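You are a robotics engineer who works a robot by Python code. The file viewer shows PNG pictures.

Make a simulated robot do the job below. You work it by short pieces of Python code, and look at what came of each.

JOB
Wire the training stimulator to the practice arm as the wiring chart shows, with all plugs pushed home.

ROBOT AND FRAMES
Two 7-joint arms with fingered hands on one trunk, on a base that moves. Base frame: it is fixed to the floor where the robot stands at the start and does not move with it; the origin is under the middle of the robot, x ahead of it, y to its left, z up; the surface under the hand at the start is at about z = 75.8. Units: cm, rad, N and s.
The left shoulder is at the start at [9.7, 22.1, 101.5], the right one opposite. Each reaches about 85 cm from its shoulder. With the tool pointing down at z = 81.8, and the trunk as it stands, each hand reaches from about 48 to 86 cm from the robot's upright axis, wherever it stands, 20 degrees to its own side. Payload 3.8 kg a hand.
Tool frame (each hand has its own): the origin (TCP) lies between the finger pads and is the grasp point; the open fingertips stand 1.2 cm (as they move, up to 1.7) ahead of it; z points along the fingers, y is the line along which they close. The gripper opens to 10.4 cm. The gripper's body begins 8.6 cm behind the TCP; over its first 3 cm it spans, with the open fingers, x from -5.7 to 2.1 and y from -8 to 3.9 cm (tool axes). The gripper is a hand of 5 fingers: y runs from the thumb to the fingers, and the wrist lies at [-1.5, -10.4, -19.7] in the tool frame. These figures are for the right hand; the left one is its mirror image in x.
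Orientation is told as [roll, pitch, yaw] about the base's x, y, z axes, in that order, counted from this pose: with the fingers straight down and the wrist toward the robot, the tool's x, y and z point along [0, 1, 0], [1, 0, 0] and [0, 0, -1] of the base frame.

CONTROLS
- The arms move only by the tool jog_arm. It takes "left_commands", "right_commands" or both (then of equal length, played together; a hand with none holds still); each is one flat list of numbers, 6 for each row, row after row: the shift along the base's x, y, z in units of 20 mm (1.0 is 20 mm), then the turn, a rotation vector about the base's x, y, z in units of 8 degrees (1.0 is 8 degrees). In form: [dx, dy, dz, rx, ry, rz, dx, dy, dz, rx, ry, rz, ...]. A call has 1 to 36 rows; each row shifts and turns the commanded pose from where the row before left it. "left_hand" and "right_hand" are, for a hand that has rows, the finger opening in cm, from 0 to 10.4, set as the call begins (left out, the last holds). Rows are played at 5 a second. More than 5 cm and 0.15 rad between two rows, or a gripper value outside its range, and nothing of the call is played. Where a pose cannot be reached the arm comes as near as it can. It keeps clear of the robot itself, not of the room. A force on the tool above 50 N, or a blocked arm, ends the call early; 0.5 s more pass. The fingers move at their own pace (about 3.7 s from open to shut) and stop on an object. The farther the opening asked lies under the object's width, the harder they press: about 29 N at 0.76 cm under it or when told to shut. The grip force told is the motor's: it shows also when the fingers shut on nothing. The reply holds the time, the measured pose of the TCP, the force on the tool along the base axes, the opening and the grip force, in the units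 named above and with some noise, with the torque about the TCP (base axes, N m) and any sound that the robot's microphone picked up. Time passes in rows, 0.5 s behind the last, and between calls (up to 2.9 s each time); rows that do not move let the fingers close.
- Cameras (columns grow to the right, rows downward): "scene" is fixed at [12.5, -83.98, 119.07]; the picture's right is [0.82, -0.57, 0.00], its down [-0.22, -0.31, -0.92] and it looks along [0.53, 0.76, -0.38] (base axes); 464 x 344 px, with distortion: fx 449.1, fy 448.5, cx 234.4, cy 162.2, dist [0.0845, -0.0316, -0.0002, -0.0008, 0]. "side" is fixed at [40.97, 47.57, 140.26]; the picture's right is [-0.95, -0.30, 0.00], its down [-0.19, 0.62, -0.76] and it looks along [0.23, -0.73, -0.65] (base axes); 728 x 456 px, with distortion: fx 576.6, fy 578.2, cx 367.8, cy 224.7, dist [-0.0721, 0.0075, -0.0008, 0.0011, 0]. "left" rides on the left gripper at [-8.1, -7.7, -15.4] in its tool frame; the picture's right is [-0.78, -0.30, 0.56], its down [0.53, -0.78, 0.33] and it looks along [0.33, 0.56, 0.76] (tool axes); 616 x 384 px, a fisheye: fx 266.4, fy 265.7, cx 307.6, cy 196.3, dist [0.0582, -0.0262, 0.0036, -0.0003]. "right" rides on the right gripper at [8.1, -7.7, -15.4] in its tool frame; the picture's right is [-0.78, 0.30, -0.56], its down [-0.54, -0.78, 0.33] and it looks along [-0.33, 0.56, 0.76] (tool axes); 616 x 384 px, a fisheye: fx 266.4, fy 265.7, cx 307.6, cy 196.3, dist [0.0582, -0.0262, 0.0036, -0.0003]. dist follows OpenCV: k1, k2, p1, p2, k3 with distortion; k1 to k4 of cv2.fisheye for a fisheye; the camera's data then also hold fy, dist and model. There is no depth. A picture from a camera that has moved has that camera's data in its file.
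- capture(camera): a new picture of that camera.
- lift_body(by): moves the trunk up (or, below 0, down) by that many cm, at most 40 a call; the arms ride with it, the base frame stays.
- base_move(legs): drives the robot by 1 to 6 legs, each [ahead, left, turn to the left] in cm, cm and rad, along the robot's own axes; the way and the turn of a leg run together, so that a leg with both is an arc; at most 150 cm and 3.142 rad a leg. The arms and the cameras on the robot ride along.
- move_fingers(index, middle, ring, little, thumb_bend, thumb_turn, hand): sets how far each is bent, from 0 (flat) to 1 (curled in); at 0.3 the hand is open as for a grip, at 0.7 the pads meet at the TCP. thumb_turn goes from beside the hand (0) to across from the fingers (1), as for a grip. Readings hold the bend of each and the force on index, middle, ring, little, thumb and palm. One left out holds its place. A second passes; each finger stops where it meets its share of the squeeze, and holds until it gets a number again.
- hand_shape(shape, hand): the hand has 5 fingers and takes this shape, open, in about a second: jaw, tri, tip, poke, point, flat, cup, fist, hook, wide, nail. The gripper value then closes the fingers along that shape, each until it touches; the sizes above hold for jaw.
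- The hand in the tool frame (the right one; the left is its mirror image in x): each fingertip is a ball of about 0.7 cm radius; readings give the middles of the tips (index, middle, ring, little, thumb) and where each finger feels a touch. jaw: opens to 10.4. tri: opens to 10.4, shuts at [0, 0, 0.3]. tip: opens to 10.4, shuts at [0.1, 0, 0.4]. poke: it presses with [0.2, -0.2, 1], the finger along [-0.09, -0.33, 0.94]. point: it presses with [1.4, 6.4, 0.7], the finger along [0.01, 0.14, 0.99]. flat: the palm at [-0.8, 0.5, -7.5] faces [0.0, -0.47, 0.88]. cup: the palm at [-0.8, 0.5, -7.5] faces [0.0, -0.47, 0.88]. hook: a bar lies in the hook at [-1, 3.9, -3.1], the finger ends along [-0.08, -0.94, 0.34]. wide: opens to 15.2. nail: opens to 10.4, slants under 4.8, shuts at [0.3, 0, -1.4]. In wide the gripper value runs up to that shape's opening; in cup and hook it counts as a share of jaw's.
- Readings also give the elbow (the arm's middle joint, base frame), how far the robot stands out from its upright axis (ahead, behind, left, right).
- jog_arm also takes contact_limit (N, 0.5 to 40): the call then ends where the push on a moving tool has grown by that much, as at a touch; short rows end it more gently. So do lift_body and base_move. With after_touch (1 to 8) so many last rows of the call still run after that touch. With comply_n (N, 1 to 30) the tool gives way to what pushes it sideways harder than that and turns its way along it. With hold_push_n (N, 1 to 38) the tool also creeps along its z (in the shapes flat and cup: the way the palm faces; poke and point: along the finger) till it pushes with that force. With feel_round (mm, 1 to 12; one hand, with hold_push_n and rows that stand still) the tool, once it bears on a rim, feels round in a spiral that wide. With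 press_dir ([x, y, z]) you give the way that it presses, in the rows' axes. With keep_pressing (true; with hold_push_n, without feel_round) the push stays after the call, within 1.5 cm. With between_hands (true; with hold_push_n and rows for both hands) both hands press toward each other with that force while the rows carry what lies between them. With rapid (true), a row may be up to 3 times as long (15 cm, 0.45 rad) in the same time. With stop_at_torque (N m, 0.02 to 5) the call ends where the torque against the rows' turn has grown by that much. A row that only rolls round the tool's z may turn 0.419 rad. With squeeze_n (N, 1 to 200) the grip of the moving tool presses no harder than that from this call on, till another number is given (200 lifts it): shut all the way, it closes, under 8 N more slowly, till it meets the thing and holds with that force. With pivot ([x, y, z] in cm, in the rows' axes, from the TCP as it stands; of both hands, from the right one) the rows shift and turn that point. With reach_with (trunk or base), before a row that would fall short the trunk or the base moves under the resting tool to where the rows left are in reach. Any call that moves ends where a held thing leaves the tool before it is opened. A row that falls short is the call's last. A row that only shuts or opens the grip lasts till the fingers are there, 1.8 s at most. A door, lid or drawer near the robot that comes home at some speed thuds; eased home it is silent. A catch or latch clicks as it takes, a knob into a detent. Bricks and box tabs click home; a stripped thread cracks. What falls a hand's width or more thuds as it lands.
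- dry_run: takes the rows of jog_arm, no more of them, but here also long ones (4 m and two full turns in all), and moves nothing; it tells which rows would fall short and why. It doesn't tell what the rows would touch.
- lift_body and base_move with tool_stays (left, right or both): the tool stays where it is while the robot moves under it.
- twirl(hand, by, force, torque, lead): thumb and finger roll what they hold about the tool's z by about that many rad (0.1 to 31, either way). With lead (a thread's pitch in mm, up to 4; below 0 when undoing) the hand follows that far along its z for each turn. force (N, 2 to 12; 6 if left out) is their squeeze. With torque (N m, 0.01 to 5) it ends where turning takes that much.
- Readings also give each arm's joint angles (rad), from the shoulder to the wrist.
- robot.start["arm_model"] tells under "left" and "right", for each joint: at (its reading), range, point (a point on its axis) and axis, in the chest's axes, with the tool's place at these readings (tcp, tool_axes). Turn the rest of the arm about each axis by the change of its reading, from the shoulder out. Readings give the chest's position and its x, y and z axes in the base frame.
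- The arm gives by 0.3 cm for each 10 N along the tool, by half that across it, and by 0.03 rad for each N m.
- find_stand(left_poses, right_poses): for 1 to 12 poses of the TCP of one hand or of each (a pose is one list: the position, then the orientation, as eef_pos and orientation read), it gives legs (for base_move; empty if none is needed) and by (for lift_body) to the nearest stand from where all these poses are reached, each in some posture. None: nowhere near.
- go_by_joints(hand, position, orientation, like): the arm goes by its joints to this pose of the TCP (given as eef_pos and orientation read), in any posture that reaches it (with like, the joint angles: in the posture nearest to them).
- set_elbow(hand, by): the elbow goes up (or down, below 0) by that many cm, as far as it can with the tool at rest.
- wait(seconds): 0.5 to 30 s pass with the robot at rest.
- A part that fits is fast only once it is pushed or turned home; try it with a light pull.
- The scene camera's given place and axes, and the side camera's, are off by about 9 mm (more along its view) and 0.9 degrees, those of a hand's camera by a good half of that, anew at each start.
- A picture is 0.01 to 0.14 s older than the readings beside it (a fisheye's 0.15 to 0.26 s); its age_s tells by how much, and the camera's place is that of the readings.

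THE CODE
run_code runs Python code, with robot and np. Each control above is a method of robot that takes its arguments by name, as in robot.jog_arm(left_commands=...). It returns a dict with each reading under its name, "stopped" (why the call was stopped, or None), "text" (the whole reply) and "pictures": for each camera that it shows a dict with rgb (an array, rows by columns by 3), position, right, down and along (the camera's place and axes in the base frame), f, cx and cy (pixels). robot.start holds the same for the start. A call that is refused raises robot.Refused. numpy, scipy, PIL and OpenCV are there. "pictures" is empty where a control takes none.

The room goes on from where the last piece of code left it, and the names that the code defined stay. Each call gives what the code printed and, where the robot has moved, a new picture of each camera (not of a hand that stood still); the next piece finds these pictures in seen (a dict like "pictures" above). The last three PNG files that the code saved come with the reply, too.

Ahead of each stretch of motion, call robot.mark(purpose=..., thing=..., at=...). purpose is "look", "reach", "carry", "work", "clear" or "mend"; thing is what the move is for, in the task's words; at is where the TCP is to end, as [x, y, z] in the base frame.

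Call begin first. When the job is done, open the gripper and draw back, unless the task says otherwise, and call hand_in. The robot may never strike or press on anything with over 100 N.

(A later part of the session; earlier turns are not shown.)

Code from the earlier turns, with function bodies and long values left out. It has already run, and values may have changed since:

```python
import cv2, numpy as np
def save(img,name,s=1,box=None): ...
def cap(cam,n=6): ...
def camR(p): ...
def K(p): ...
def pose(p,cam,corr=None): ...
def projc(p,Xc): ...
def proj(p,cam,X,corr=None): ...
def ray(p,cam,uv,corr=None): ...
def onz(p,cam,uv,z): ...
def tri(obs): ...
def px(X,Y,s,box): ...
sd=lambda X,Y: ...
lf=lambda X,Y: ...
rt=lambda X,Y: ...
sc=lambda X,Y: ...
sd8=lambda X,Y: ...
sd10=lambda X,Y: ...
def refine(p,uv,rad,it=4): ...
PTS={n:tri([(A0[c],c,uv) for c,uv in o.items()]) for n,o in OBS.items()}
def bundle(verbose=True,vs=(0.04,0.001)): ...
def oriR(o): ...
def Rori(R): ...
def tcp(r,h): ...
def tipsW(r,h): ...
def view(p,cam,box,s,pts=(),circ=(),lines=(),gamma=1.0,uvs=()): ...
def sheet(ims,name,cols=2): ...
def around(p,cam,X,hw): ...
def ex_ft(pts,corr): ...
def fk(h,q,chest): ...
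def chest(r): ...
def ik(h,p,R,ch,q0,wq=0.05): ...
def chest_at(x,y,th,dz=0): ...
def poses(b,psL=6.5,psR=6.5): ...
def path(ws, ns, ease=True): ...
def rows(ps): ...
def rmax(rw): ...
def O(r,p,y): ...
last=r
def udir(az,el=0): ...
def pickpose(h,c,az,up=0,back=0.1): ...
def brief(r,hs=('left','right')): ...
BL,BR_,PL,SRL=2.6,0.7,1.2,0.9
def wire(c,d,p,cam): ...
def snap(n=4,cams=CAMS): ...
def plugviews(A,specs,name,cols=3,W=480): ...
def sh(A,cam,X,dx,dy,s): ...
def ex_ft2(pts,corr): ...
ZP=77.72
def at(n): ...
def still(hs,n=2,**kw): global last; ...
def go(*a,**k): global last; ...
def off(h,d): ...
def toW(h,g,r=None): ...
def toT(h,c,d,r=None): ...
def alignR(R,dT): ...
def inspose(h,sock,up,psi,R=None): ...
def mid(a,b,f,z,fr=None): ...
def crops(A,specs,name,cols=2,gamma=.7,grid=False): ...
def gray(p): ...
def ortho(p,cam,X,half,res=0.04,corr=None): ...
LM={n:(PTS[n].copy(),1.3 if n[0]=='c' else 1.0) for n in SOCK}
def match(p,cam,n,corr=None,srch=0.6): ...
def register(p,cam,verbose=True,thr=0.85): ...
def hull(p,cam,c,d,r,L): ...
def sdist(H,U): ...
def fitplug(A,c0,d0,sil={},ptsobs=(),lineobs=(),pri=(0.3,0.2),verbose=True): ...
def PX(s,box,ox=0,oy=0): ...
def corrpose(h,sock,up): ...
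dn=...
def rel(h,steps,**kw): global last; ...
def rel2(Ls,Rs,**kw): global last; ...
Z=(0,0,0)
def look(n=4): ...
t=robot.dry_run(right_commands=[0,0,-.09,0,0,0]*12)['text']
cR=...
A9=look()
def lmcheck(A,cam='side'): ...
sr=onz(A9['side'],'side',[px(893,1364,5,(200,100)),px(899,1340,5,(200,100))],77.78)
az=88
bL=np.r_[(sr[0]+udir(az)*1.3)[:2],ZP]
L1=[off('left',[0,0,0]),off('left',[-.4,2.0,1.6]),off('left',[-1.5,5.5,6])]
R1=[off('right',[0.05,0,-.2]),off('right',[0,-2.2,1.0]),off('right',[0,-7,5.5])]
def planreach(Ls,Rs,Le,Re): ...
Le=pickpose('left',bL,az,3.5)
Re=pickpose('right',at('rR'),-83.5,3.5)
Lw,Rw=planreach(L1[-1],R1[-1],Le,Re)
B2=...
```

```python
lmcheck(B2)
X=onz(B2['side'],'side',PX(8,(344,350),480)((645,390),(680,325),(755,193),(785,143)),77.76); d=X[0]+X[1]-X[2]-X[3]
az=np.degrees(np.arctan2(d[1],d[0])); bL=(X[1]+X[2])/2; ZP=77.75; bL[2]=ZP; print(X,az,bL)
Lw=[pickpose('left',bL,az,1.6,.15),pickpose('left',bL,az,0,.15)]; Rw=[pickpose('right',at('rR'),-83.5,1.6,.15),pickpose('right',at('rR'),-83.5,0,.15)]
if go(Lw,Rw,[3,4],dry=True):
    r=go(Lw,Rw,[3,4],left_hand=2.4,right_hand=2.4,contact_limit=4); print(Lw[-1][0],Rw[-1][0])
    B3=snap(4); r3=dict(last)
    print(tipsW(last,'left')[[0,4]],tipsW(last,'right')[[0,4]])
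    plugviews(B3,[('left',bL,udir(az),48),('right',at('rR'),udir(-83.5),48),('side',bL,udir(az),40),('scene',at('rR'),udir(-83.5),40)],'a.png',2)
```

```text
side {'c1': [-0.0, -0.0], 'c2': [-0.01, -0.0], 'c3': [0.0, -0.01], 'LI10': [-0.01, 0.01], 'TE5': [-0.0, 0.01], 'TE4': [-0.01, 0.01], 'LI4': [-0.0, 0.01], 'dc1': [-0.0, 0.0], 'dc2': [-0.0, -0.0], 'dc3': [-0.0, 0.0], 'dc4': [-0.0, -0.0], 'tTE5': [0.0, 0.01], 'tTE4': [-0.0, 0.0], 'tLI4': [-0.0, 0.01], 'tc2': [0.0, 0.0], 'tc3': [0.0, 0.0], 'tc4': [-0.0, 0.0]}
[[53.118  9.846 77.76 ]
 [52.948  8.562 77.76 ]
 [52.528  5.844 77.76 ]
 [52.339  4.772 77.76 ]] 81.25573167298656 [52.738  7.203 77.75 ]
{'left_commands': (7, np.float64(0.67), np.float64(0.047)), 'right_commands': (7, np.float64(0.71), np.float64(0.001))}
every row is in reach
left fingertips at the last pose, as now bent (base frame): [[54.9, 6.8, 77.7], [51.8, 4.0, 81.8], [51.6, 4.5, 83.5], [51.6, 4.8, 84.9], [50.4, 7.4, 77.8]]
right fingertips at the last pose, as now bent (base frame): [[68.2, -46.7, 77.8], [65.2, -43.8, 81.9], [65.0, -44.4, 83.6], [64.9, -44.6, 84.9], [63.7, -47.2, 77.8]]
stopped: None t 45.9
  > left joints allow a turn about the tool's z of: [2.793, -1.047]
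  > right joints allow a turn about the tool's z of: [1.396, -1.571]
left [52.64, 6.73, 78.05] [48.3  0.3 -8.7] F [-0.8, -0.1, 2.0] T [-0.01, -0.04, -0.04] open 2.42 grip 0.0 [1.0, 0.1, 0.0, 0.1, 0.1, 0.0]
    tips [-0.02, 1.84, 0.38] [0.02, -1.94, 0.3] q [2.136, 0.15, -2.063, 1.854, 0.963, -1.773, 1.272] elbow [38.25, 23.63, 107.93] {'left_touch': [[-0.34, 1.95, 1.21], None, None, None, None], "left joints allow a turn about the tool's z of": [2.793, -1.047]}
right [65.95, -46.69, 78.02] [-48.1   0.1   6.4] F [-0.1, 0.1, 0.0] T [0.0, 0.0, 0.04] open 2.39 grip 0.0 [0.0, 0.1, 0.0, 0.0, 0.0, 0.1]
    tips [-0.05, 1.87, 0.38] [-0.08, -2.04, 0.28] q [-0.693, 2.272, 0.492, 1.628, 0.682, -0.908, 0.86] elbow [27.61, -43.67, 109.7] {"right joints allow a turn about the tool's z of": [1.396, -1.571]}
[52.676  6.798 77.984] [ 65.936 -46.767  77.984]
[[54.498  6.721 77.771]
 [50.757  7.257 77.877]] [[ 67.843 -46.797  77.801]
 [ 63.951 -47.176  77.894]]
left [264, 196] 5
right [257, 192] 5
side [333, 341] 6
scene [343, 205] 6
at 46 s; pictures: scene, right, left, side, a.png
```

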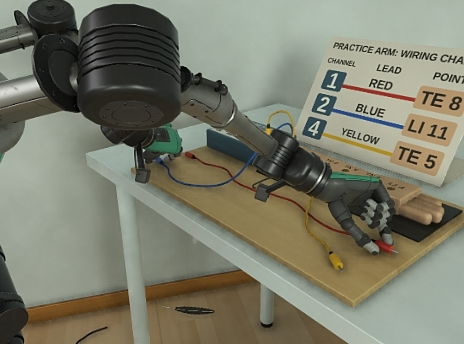

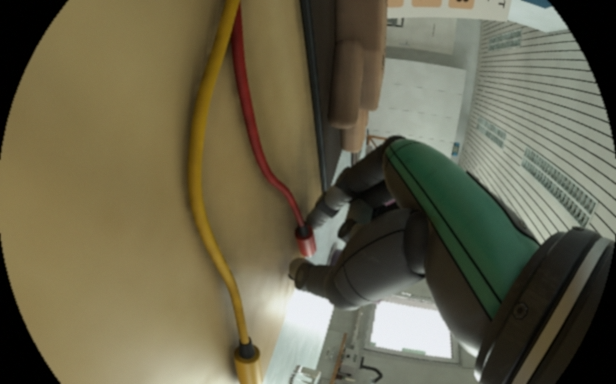

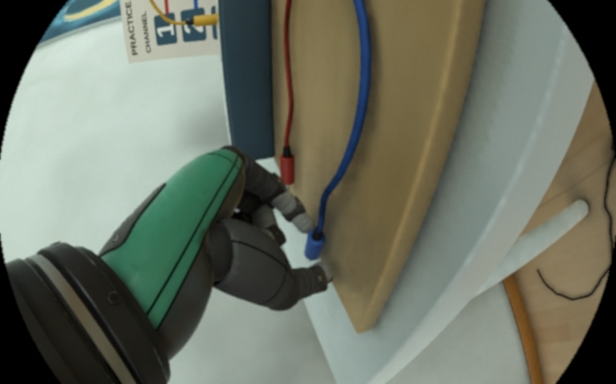

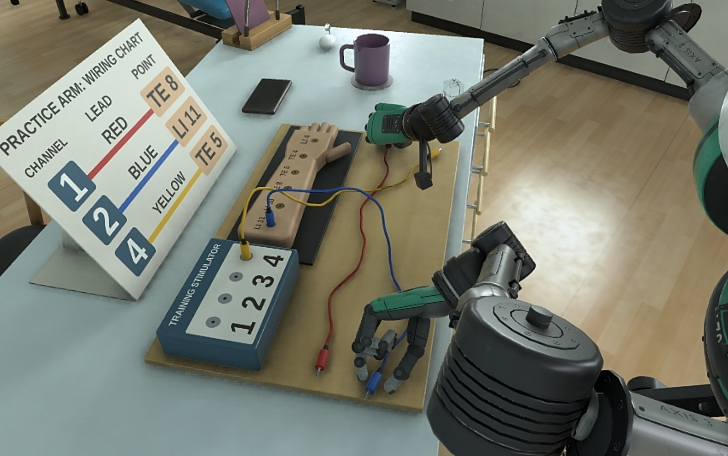

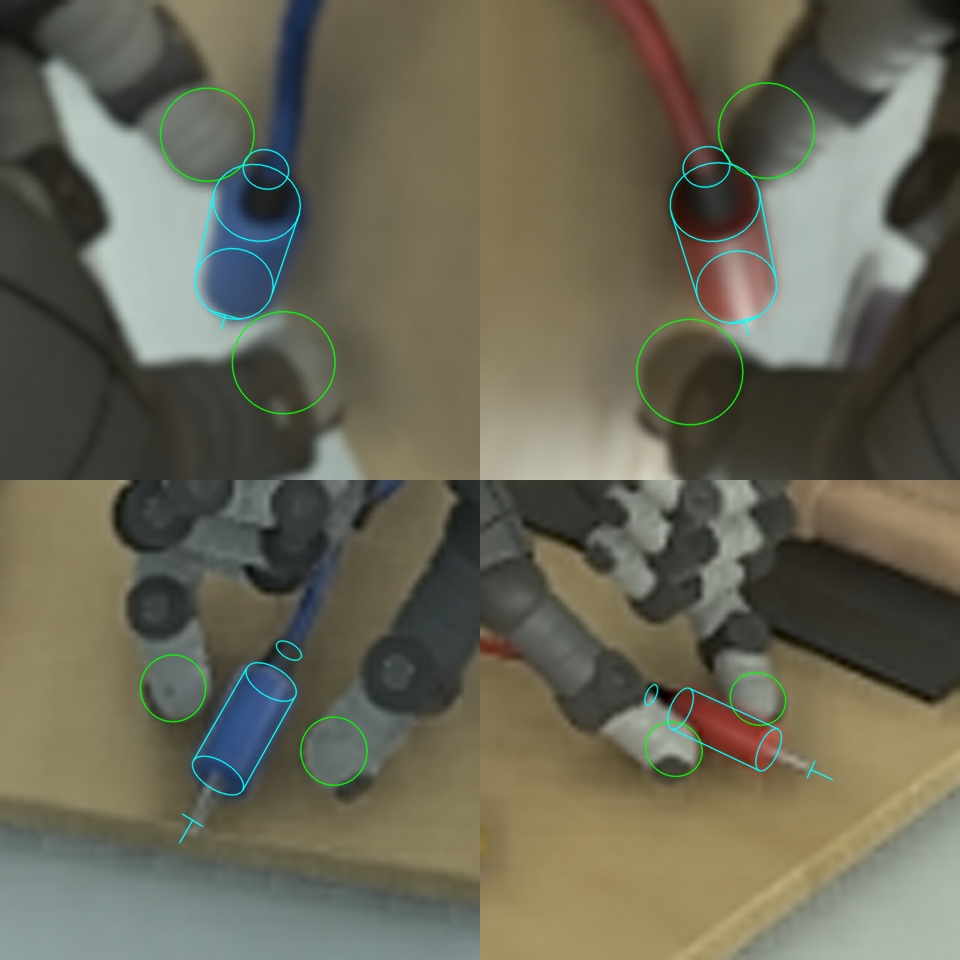

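```python
r=still(['left','right'],1,left_hand=0,right_hand=0,squeeze_n=16)
nrm=lambda v:np.array(v)/np.linalg.norm(v)
G0={'left':(np.array([-.03,-.12,.75]),nrm([.695,-.04,.715])),'right':(np.array([.06,.0,.72]),nrm([-.68,0,.733]))}
G=dict(G0)
def held(h): return last[h+'_finger forces'][0]>4 and last[h+'_finger forces'][4]>4 and np.linalg.norm(np.subtract(last[h+'_fingertips'][0],last[h+'_fingertips'][4]))>1.85
def carry(h,e,z):
    a=off(h,[.3,0,3]); return [a,mid(a,e,.55,z),e]
Le=inspose('left','c2',1.0,10); Re=inspose('right','TE8',1.0,-10)
Lw=carry('left',Le,88.5); Rw=carry('right',Re,88)
dd=lambda e:[(e[0]+[0,0,-3.6],e[1])]
print(held('left'),held('right'))
if held('left') and held('right') and go(Lw+dd(Le),Rw+dd(Re),[2,10,9,2],dry=True):
    robot.mark(purpose='carry',thing='blue plug to channel 2, red plug to TE 8',at=[float(v) for v in Le[0]])
    r=go(Lw,Rw,[2,10,9]); print(Le[0],Re[0])
    B6=snap(6); r6=dict(last)
    for h in('left','right'): B6[h]=register(B6[h],h)
    cL,dL=toW('left',G['left']); cR,dR=toW('right',G['right'])
    plugviews(B6,[('left',cL,dL,30),('right',cL,dL,30),('scene',cL,dL,20),('right',cR,dR,30),('left',cR,dR,30),('scene',cR,dR,20),('side',cR,dR,20)],'c.png',3)
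    crops(B6,[('left',cL,25,14),('right',cL+dn,25,14),('scene',cL+dn*1.5,17,20)],'a.png')
    crops(B6,[('right',cR,25,14),('left',cR+dn,25,14),('scene',cR+dn*1.5,17,20),('side',cR+dn,17,20)],'b.png')
```

```text
stopped: None t 48.3
  > left joints allow a turn about the tool's z of: [2.793, -1.047]
  > right joints allow a turn about the tool's z of: [1.396, -1.571]
left [52.68, 6.85, 78.31] [48.4  0.  -8.6] F [-0.5, 2.3, 7.3] T [0.08, -0.1, 0.05] open 0.54 grip 15.9 [23.6, 0.0, 0.2, 0.0, 16.4, 0.1]
    tips [-0.3, 1.05, 0.53] [0.01, -0.93, 0.24] q [2.14, 0.152, -2.061, 1.854, 0.963, -1.778, 1.272] elbow [38.12, 24.15, 107.73] {'left_mean force': [0.04, 1.05, 4.13], 'left_touch': [[-0.45, 0.9, 0.74], None, None, None, [-0.02, -0.44, 0.27]], "left joints allow a turn about the tool's z of": [2.793, -1.047]}
right [65.86, -46.69, 78.15] [-48.1  -0.1   6.4] F [-1.2, -0.4, 2.4] T [0.02, 0.0, -0.02] open 0.59 grip 8.4 [9.0, 0.1, 0.0, 0.0, 7.8, 0.1]
    tips [0.09, 0.89, 0.44] [0.0, -1.31, 0.31] q [-0.698, 2.276, 0.494, 1.625, 0.682, -0.908, 0.862] elbow [28.1, -43.32, 110.05] {'right_mean force': [-0.15, 0.0, 0.78], 'right_touch': [[0.24, 0.54, 0.6], None, None, None, [0.14, -0.75, 0.39]], "right joints allow a turn about the tool's z of": [1.396, -1.571]}
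True True
{'left_commands': (23, np.float64(2.08), np.float64(0.114)), 'right_commands': (23, np.float64(2.39), np.float64(0.112))}
every row is in reach
left fingertips at the last pose, as now bent (base frame): [[76.3, 3.5, 82.0], [73.9, 8.5, 85.6], [73.4, 10.0, 84.9], [73.2, 11.2, 84.6], [74.2, 3.7, 81.8]]
right fingertips at the last pose, as now bent (base frame): [[78.3, -23.3, 81.1], [76.3, -28.0, 85.0], [75.7, -29.6, 84.4], [75.5, -30.8, 83.9], [76.1, -23.1, 81.1]]
stopped: stopped in row 5 (right hand): the held thing left the tool; the commanded pose is now the measured one t 49.6
  > left joints allow a turn about the tool's z of: [2.793, -1.396]
  > right joints allow a turn about the tool's z of: [1.571, -1.571]
  > stopped in row 5 (right hand): the held thing left the tool; the commanded pose is now the measured one
left [53.8, 6.71, 82.77] [39.8 -1.  -7.7] F [0.1, 0.1, 0.0] T [0.03, 0.01, 0.02] open 0.63 grip 7.2 [7.5, 0.0, 0.1, 0.0, 6.8, 0.0]
    tips [-0.21, 1.07, 0.4] [-0.4, -1.09, 0.27] q [2.217, 0.271, -1.962, 1.901, 1.018, -1.714, 1.25] elbow [37.4, 27.15, 109.99] {'left_touch': [[-0.27, 0.75, 0.45], None, None, None, [-0.52, -0.6, 0.53]], "left joints allow a turn about the tool's z of": [2.793, -1.396]}
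right [67.02, -45.75, 82.73] [-39.5  -1.1   5.4] F [-0.2, -0.2, 0.9] T [-0.03, 0.01, -0.01] open 0.0 grip 2.4 [0.0, 0.0, 0.0, 0.1, 0.1, 0.0]
    tips [0.2, 0.53, 0.36] [0.03, -0.79, 0.39] q [-0.579, 2.234, 0.531, 1.599, 0.925, -0.846, 0.691] elbow [26.15, -44.24, 111.94] {"right joints allow a turn about the tool's z of": [1.571, -1.571]}
[75.173  3.956 86.023] [ 77.316 -23.555  85.017]
left [0.014 0.018 0.083] [-0.075  0.079 -0.024] {'c1': [0.1, -0.0], 'c2': [0.1, -0.3], 'c3': [-0.1, 0.6]}
right [ 0.026 -0.066 -0.027] [0.102 0.027 0.006] {'LI4': [0.1, -0.0], 'tLI4': [-0.3, 0.0]}
left [285, 220] 8
right [-19, -277] 8
scene [141, 121] 12
right [273, 210] 8
left [357, -294] 8
scene [365, 197] 12
side [363, 104] 12
left [290, 225] 14
right [-25, -265] 14
scene [144, 130] 20
right [278, 215] 14
left [371, -285] 14
scene [367, 208] 20
side [366, 111] 20
at 50 s; pictures: scene, right, left, side, c.png, a.png, b.png
```

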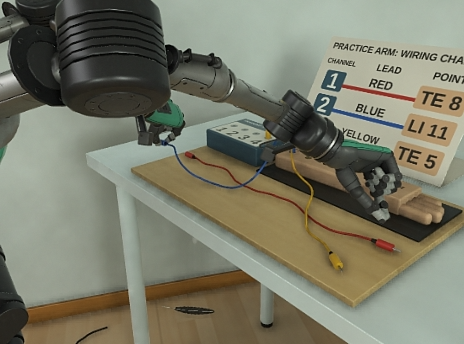

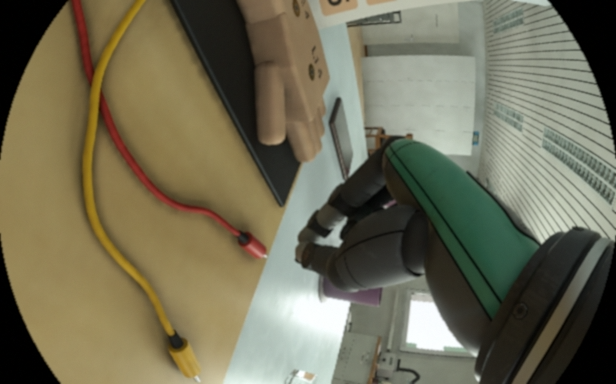

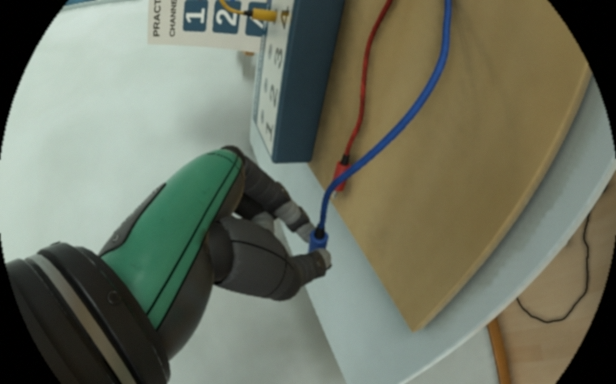

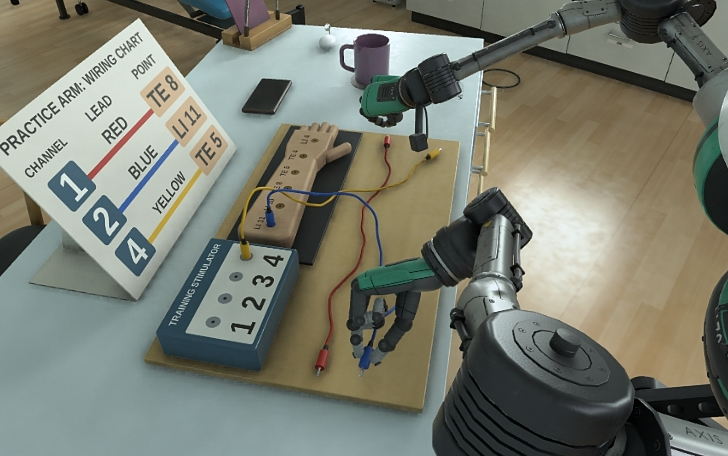

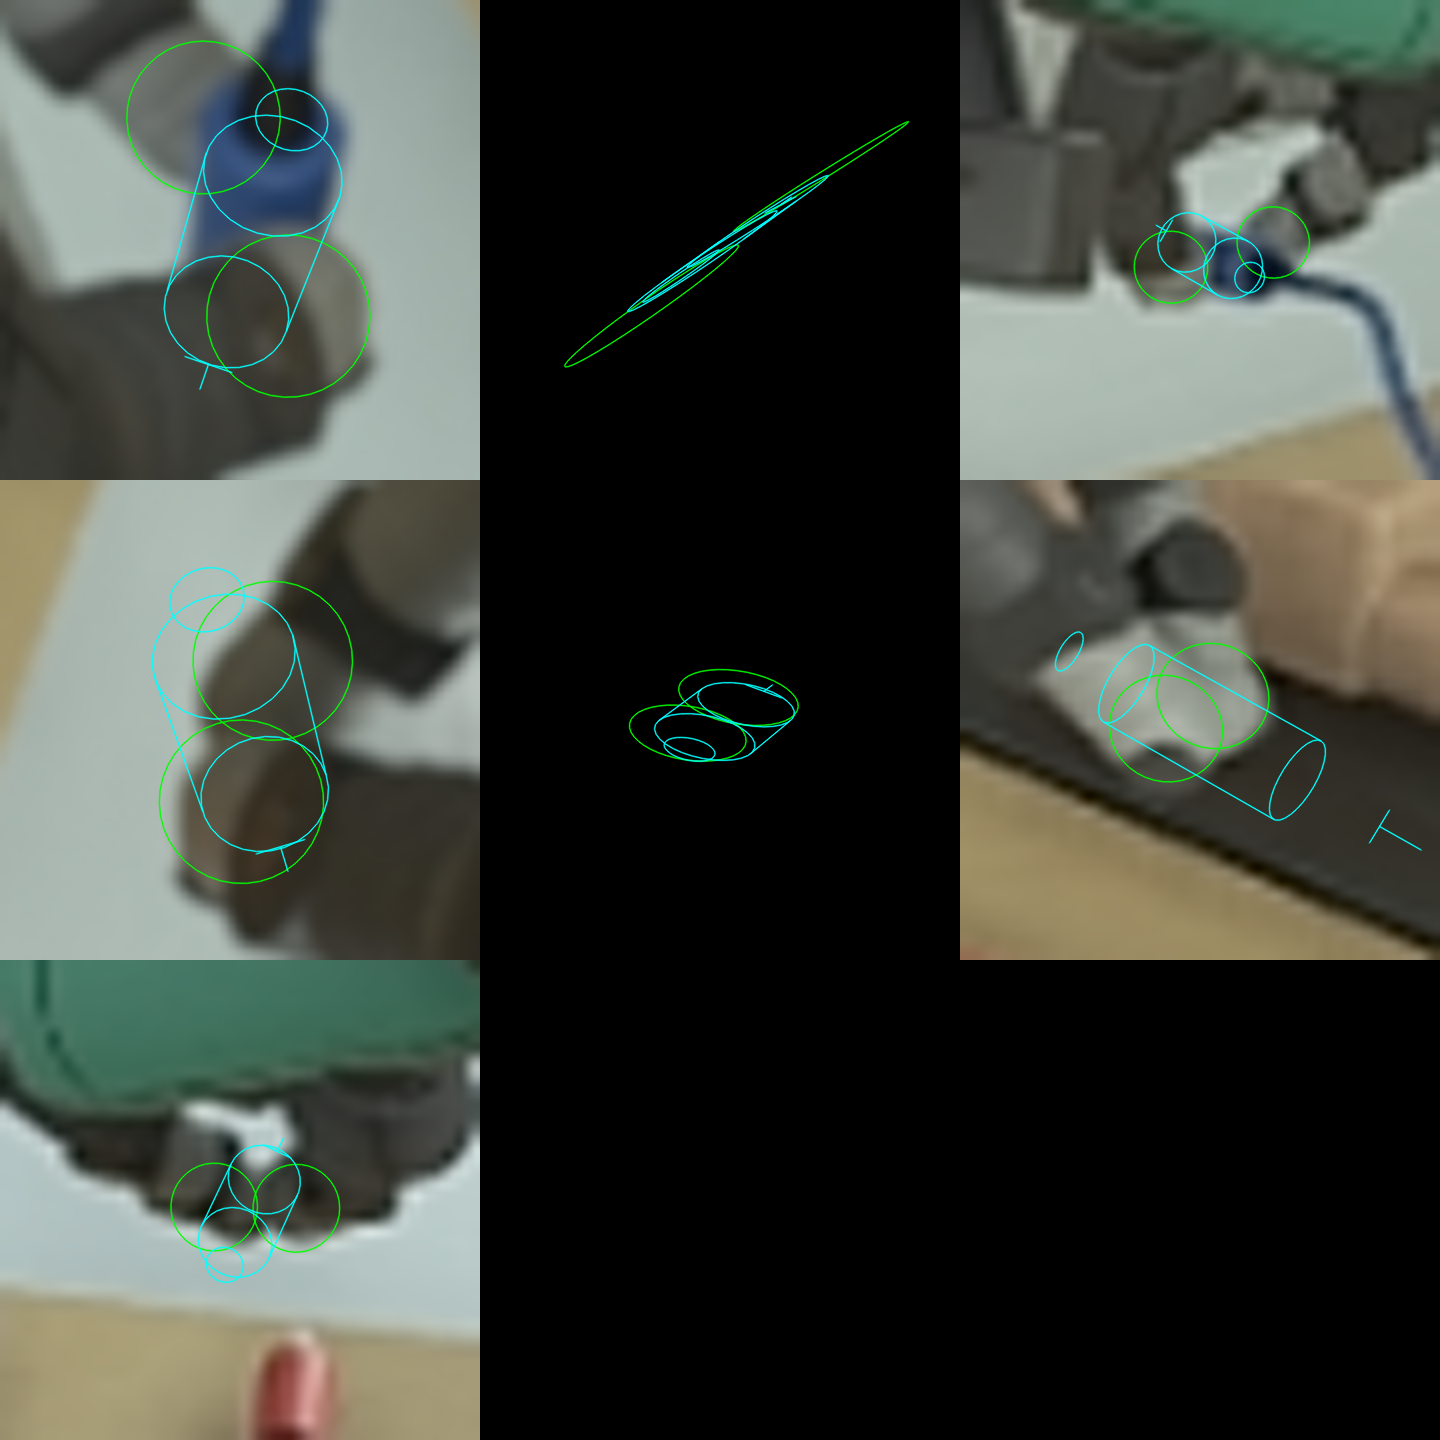

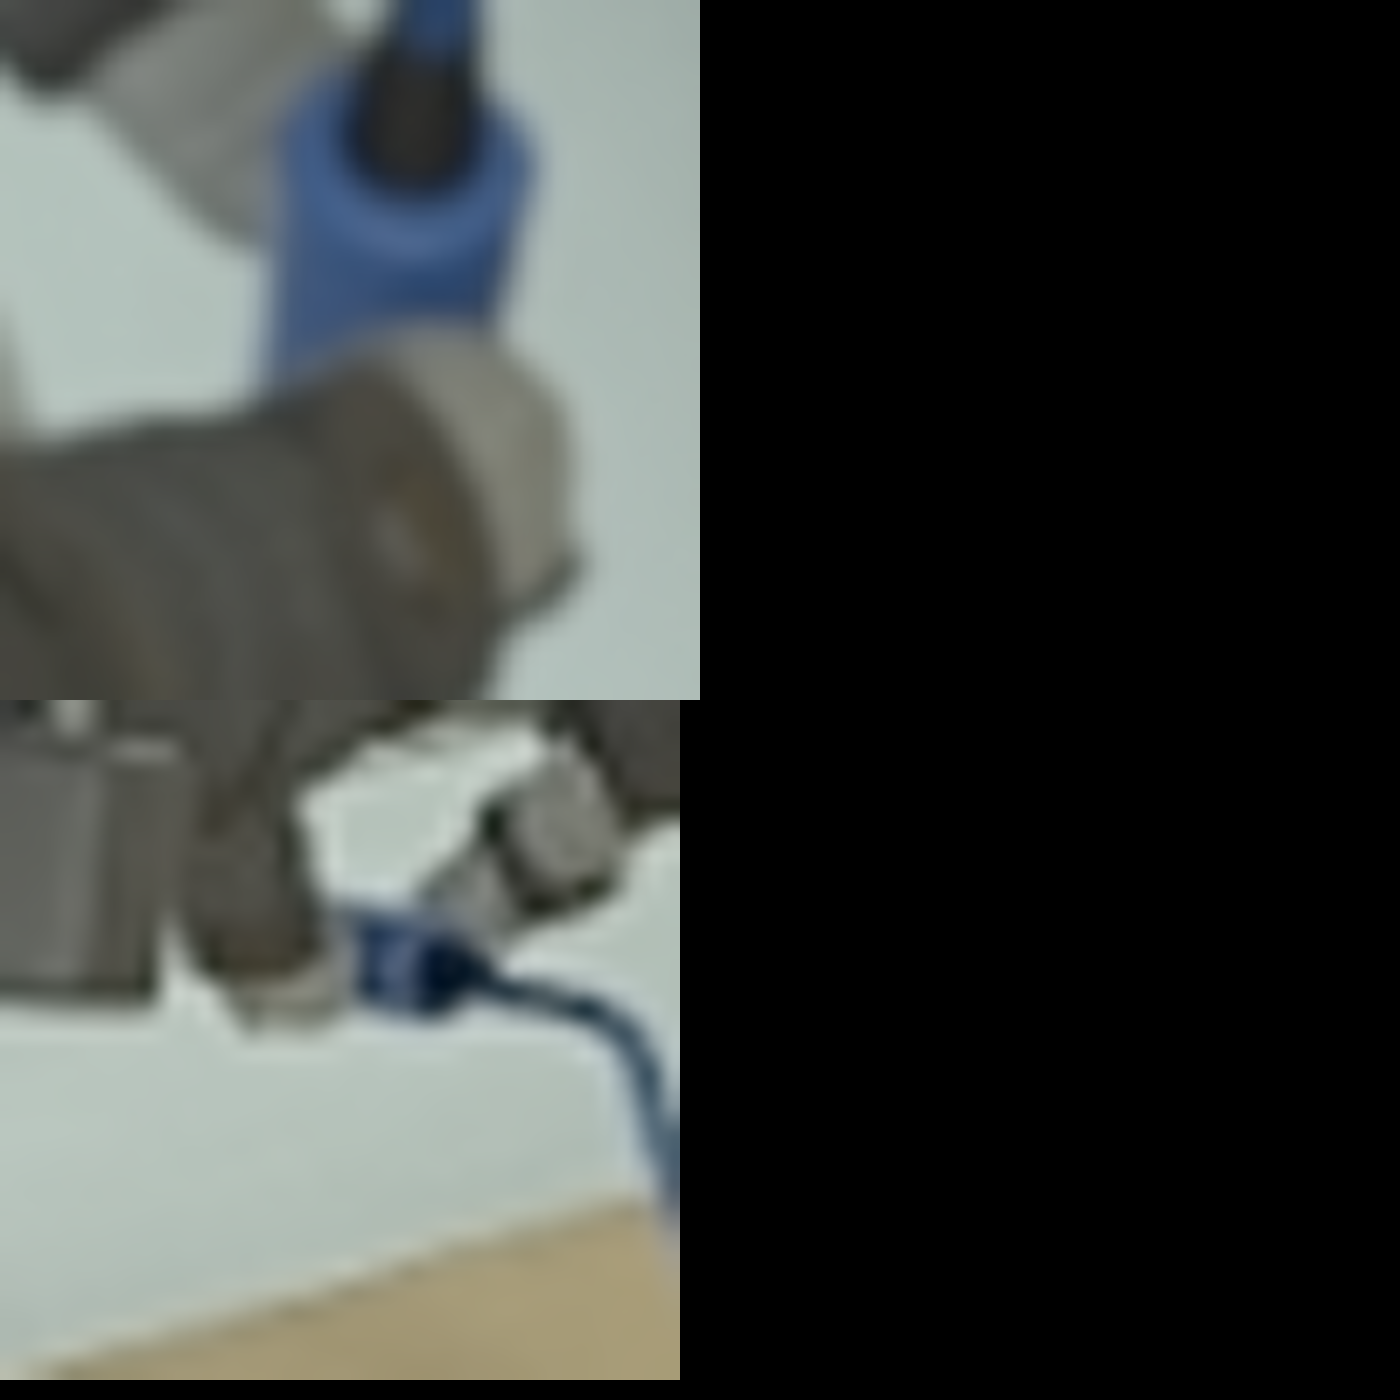

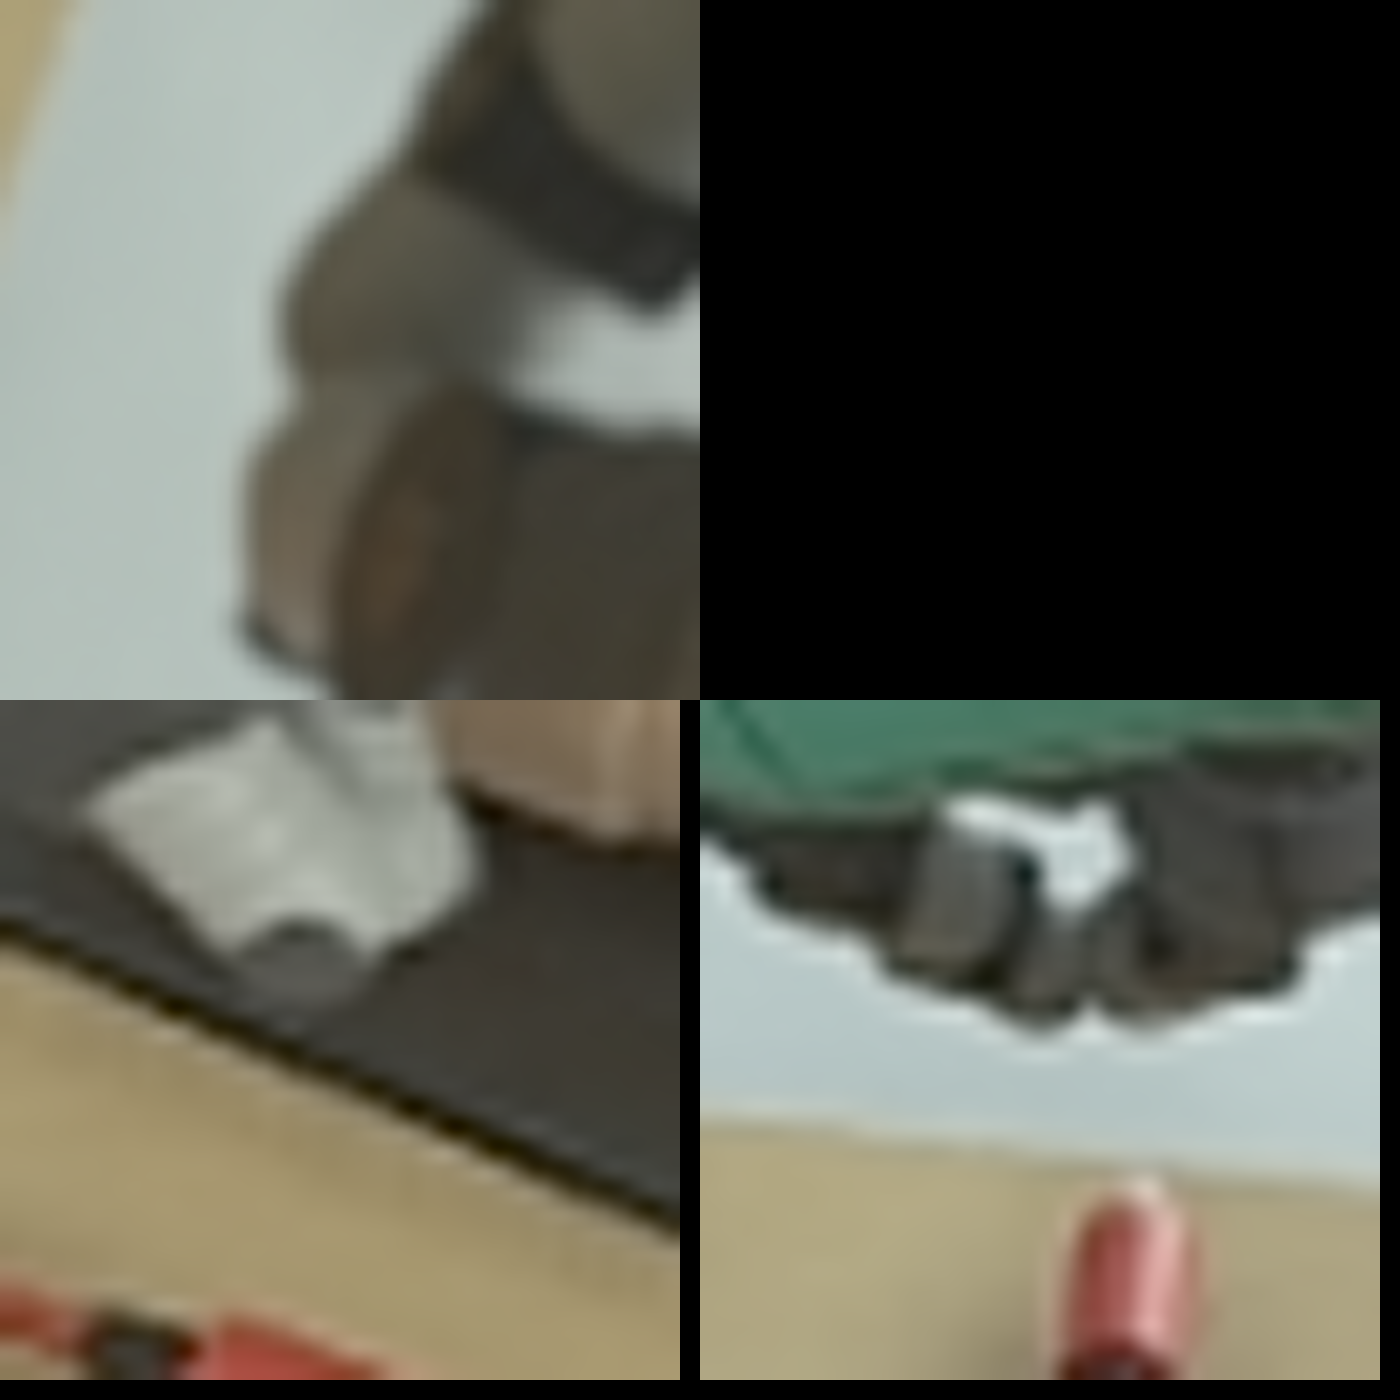

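```python
rR=np.array([66.4,-47.3,77.7])
crops(B6,[('scene',rR,20,12),('side',rR,20,12),('right',rR,30,8),('side',cL,30,8)],'a.png')
plugviews(B6,[('side',cL,dL,30)],'b.png',1)
```

```text
scene [365, 225] 12
side [367, 121] 12
right [222, 218] 8
side [335, 328] 8
side [335, 328] 8
at 50 s; pictures: a.png, b.png
```

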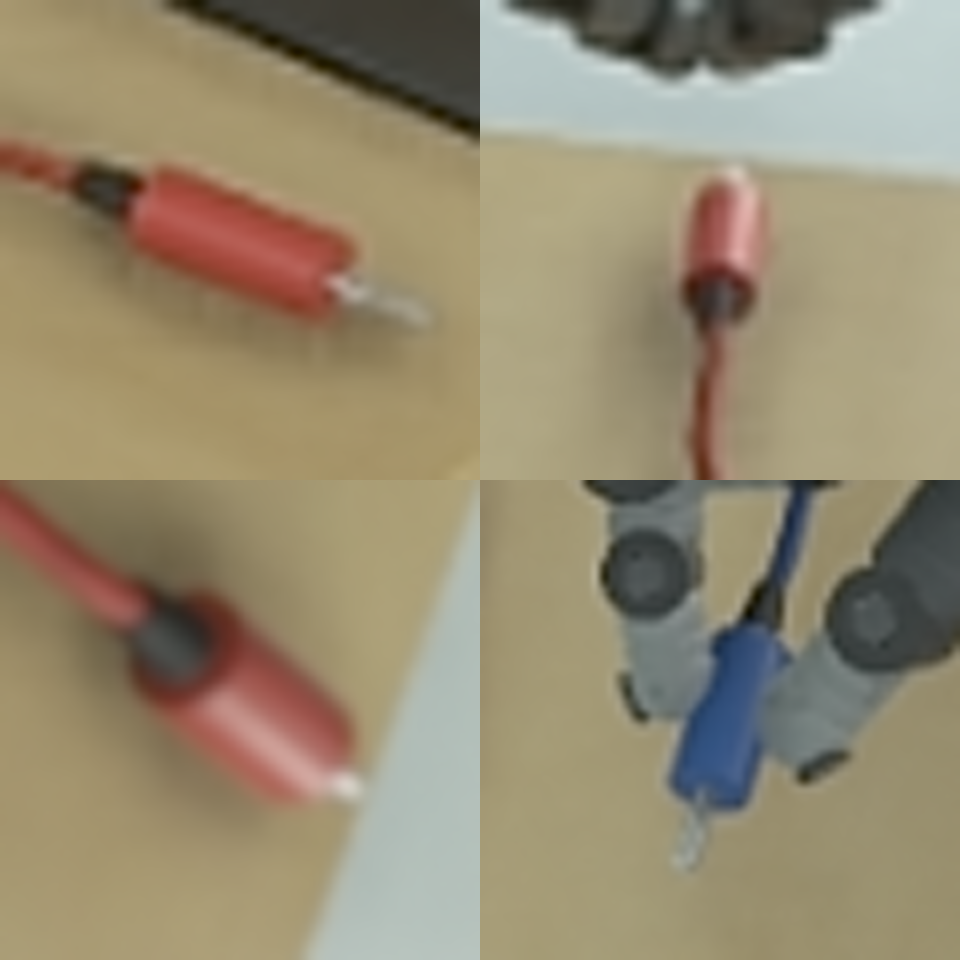

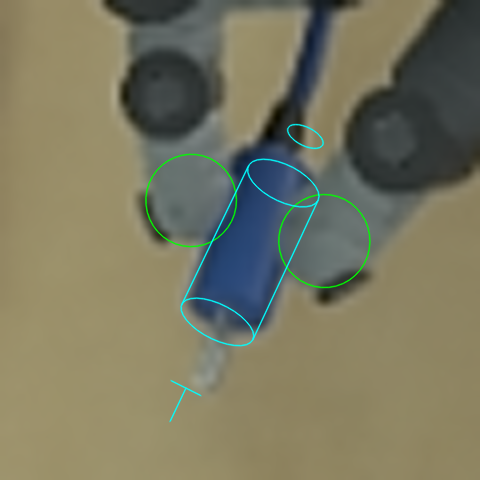

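```python
s_=PX(12,(365,225)); d_=PX(12,(367,121),480); r_=PX(8,(222,218),0,480); e_=PX(8,(335,328),480,480); l_=PX(14,(290,225))
rR,drR=fitplug(B6,rR,udir(-75),sil={'scene':s_((165,168),(250,197),(340,231),(135,243),(220,284),(310,321)),'side':d_((686,280),(692,215),(755,285),(765,220)),
 'right':r_((205,592),(250,622),(340,710),(135,680),(185,735),(260,795),(290,805),(356,745))},
 ptsobs=[('scene',BL/2,s_((333,281))[0],.4),('scene',BL/2+PL,s_((430,319))[0],.5),('side',-BL/2,d_((720,293))[0],.4),('right',-BL/2,r_((183,650))[0],1)],lineobs=[('scene',s_((80,178))[0],.4),('right',r_((347,788))[0],.5),('side',d_((735,175))[0],.4)],pri=(1,.3))
azR=np.degrees(np.arctan2(drR[1],drR[0])); print(rR,drR,azR)
cL,dL=fitplug(B6,cL,dL,sil={'left':l_((278,150),(273,250),(258,380),(320,85),(510,105),(537,165),(515,255),(495,320)),'side':e_((672,775),(690,720),(713,645),(790,655),(748,800),(757,770))},
 ptsobs=[('side',BL/2+PL,e_((684,868))[0],.5),('side',BL/2,e_((707,790))[0],.5),('left',-BL/2,l_((410,145))[0],1)],lineobs=[('side',e_((774,585))[0],.4),('left',l_((430,55))[0],.5)])
G['left']=toT('left',cL,dL); print(G['left'])
plugviews(B6,[('scene',rR,drR,20),('side',rR,drR,20),('right',rR,drR,30),('side',cL,dL,30),('left',cL,dL,30),('scene',cL,dL,20)],'a.png',3)
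```

```text
scene 6 rms 0.16 bias 0.04
side 4 rms 0.20 bias -0.01
right 8 rms 0.23 bias 0.06
scene pt 1.3 [0.594 0.057]
scene pt 2.5 [-0.117 -0.075]
side pt -1.3 [-0.324  0.122]
right pt -1.3 [0.29  0.158]
scene line 0.26
right line -0.35
side line 0.14
sd [0.023 0.039 0.029 0.023 0.013]
[ 66.538 -47.109  77.73 ] [ 0.2   -0.98  -0.006] -78.44058151902044
left 8 rms 0.31 bias 0.04
side 6 rms 0.12 bias 0.01
side pt 2.5 [ 0.305 -0.971]
side pt 1.3 [0.111 0.108]
left pt -1.3 [0.067 0.869]
side line -0.30
left line -0.06
sd [0.019 0.05  0.032 0.03  0.015]
(array([-0.283,  0.002,  0.618]), array([ 0.674, -0.168,  0.719]))
scene [365, 224] 12
side [366, 121] 12
right [222, 215] 8
side [335, 327] 8
left [286, 216] 8
scene [142, 122] 12
at 50 s; pictures: a.png
```

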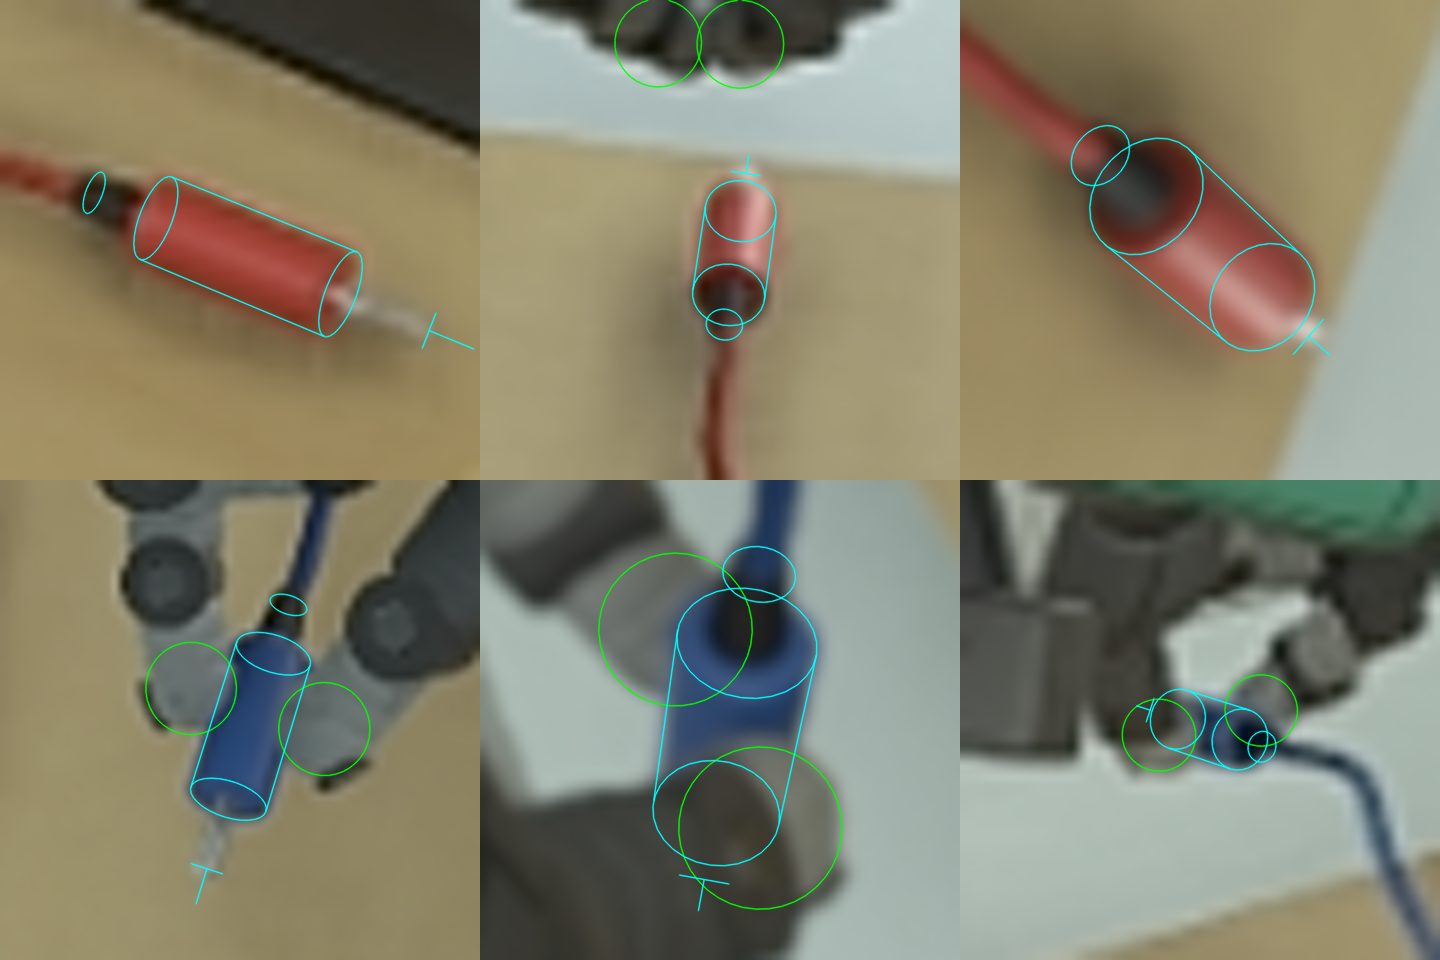

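```python
Le=inspose('left','c2',1.0,10); a=tcp(last,'left'); Lw=[mid(a,Le,.55,88.5),Le]
rR[2]=77.8
Rw=[pickpose('right',rR,azR,2.0,.1),pickpose('right',rR,azR,0.05,.1)]
if go(Lw,Rw,[10,9],dry=True):
    robot.mark(purpose='mend',thing='red plug that slipped (right hand); blue plug on to channel 2 (left hand)',at=[float(v) for v in Rw[-1][0]])
    r=go(Lw,Rw,[10,9],right_hand=2.4); print(Le[0],Rw[-1][0])
    if not r['stopped']:
        r=rel('right',[Z]*4,hold_push_n=4,press_dir=[0,0,-1])
    B3=snap(4); print(tipsW(last,'right')[[0,4]])
    rR[2]=77.73
    plugviews(B3,[('right',rR,drR,40),('scene',rR,drR,30),('left',*toW('left',G['left']),30)],'a.png',3)
```

```text
{'left_commands': (19, np.float64(1.52), np.float64(0.101)), 'right_commands': (19, np.float64(0.34), np.float64(0.023))}
every row is in reach
left fingertips at the last pose, as now bent (base frame): [[76.3, 3.8, 85.7], [73.5, 8.4, 89.3], [73.1, 10.1, 88.7], [72.8, 11.2, 88.2], [74.1, 3.4, 85.4]]
right fingertips at the last pose, as now bent (base frame): [[66.7, -46.9, 77.8], [65.3, -43.6, 82.3], [65.2, -44.2, 84.0], [65.1, -44.6, 85.3], [65.6, -47.2, 78.0]]
stopped: None t 54.7
  > left joints allow a turn about the tool's z of: [0.349, -1.571]
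  > right joints allow a turn about the tool's z of: [1.571, -1.571]
left [75.08, 3.92, 85.84] [-42.9  -9.9   9.9] F [-0.5, 1.0, -0.4] T [0.0, -0.03, 0.01] open 0.64 grip 7.3 [7.9, 0.0, 0.0, 0.0, 8.0, 0.0]
    tips [-0.21, 1.07, 0.4] [0.0, -1.08, 0.22] q [1.812, 0.637, -1.599, 1.414, 0.979, -0.497, 1.499] elbow [34.8, 37.0, 99.57] {'left_touch': [[-0.17, 0.62, 0.49], None, None, None, [-0.04, -0.48, 0.39]], "left joints allow a turn about the tool's z of": [0.349, -1.571]}
right [66.32, -46.84, 78.15] [-48.    0.   11.3] F [0.0, 0.1, 0.1] T [-0.02, 0.02, 0.0] open 2.38 grip 0.1 [0.0, 0.0, 0.1, 0.0, 0.0, 0.0]
    tips [0.06, 1.86, 0.37] [0.04, -2.05, 0.29] q [-0.677, 2.227, 0.483, 1.641, 0.628, -0.827, 0.813] elbow [26.98, -44.14, 109.78] {"right joints allow a turn about the tool's z of": [1.571, -1.571]}
[75.016  4.015 85.755] [ 66.466 -46.756  78.084]
stopped: None t 55.9
  > right joints allow a turn about the tool's z of: [1.396, -0.524]
right [66.37, -46.88, 77.92] [-48.2  -0.1  11.3] F [-0.7, -0.3, 4.0] T [-0.02, 0.0, 0.01] open 2.37 grip 0.1 [3.0, 0.1, 0.1, 0.1, 1.8, 0.0]
    tips [0.06, 1.86, 0.37] [-0.09, -2.01, 0.23] q [-0.686, 2.231, 0.487, 1.637, 0.62, -0.829, 0.824] elbow [27.07, -44.19, 109.89] {'right_mean force': [-0.46, -0.72, 2.64], 'right_touch': [[0.15, 2.05, 1.28], None, None, None, [0.19, -2.38, 1.2]], "right joints allow a turn about the tool's z of": [1.396, -0.524]}
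[[ 68.241 -46.747  77.633]
 [ 64.444 -47.5    77.83 ]]
right [268, 199] 6
scene [355, 214] 8
left [286, 217] 8
at 56 s; pictures: scene, right, left, side, a.png
```

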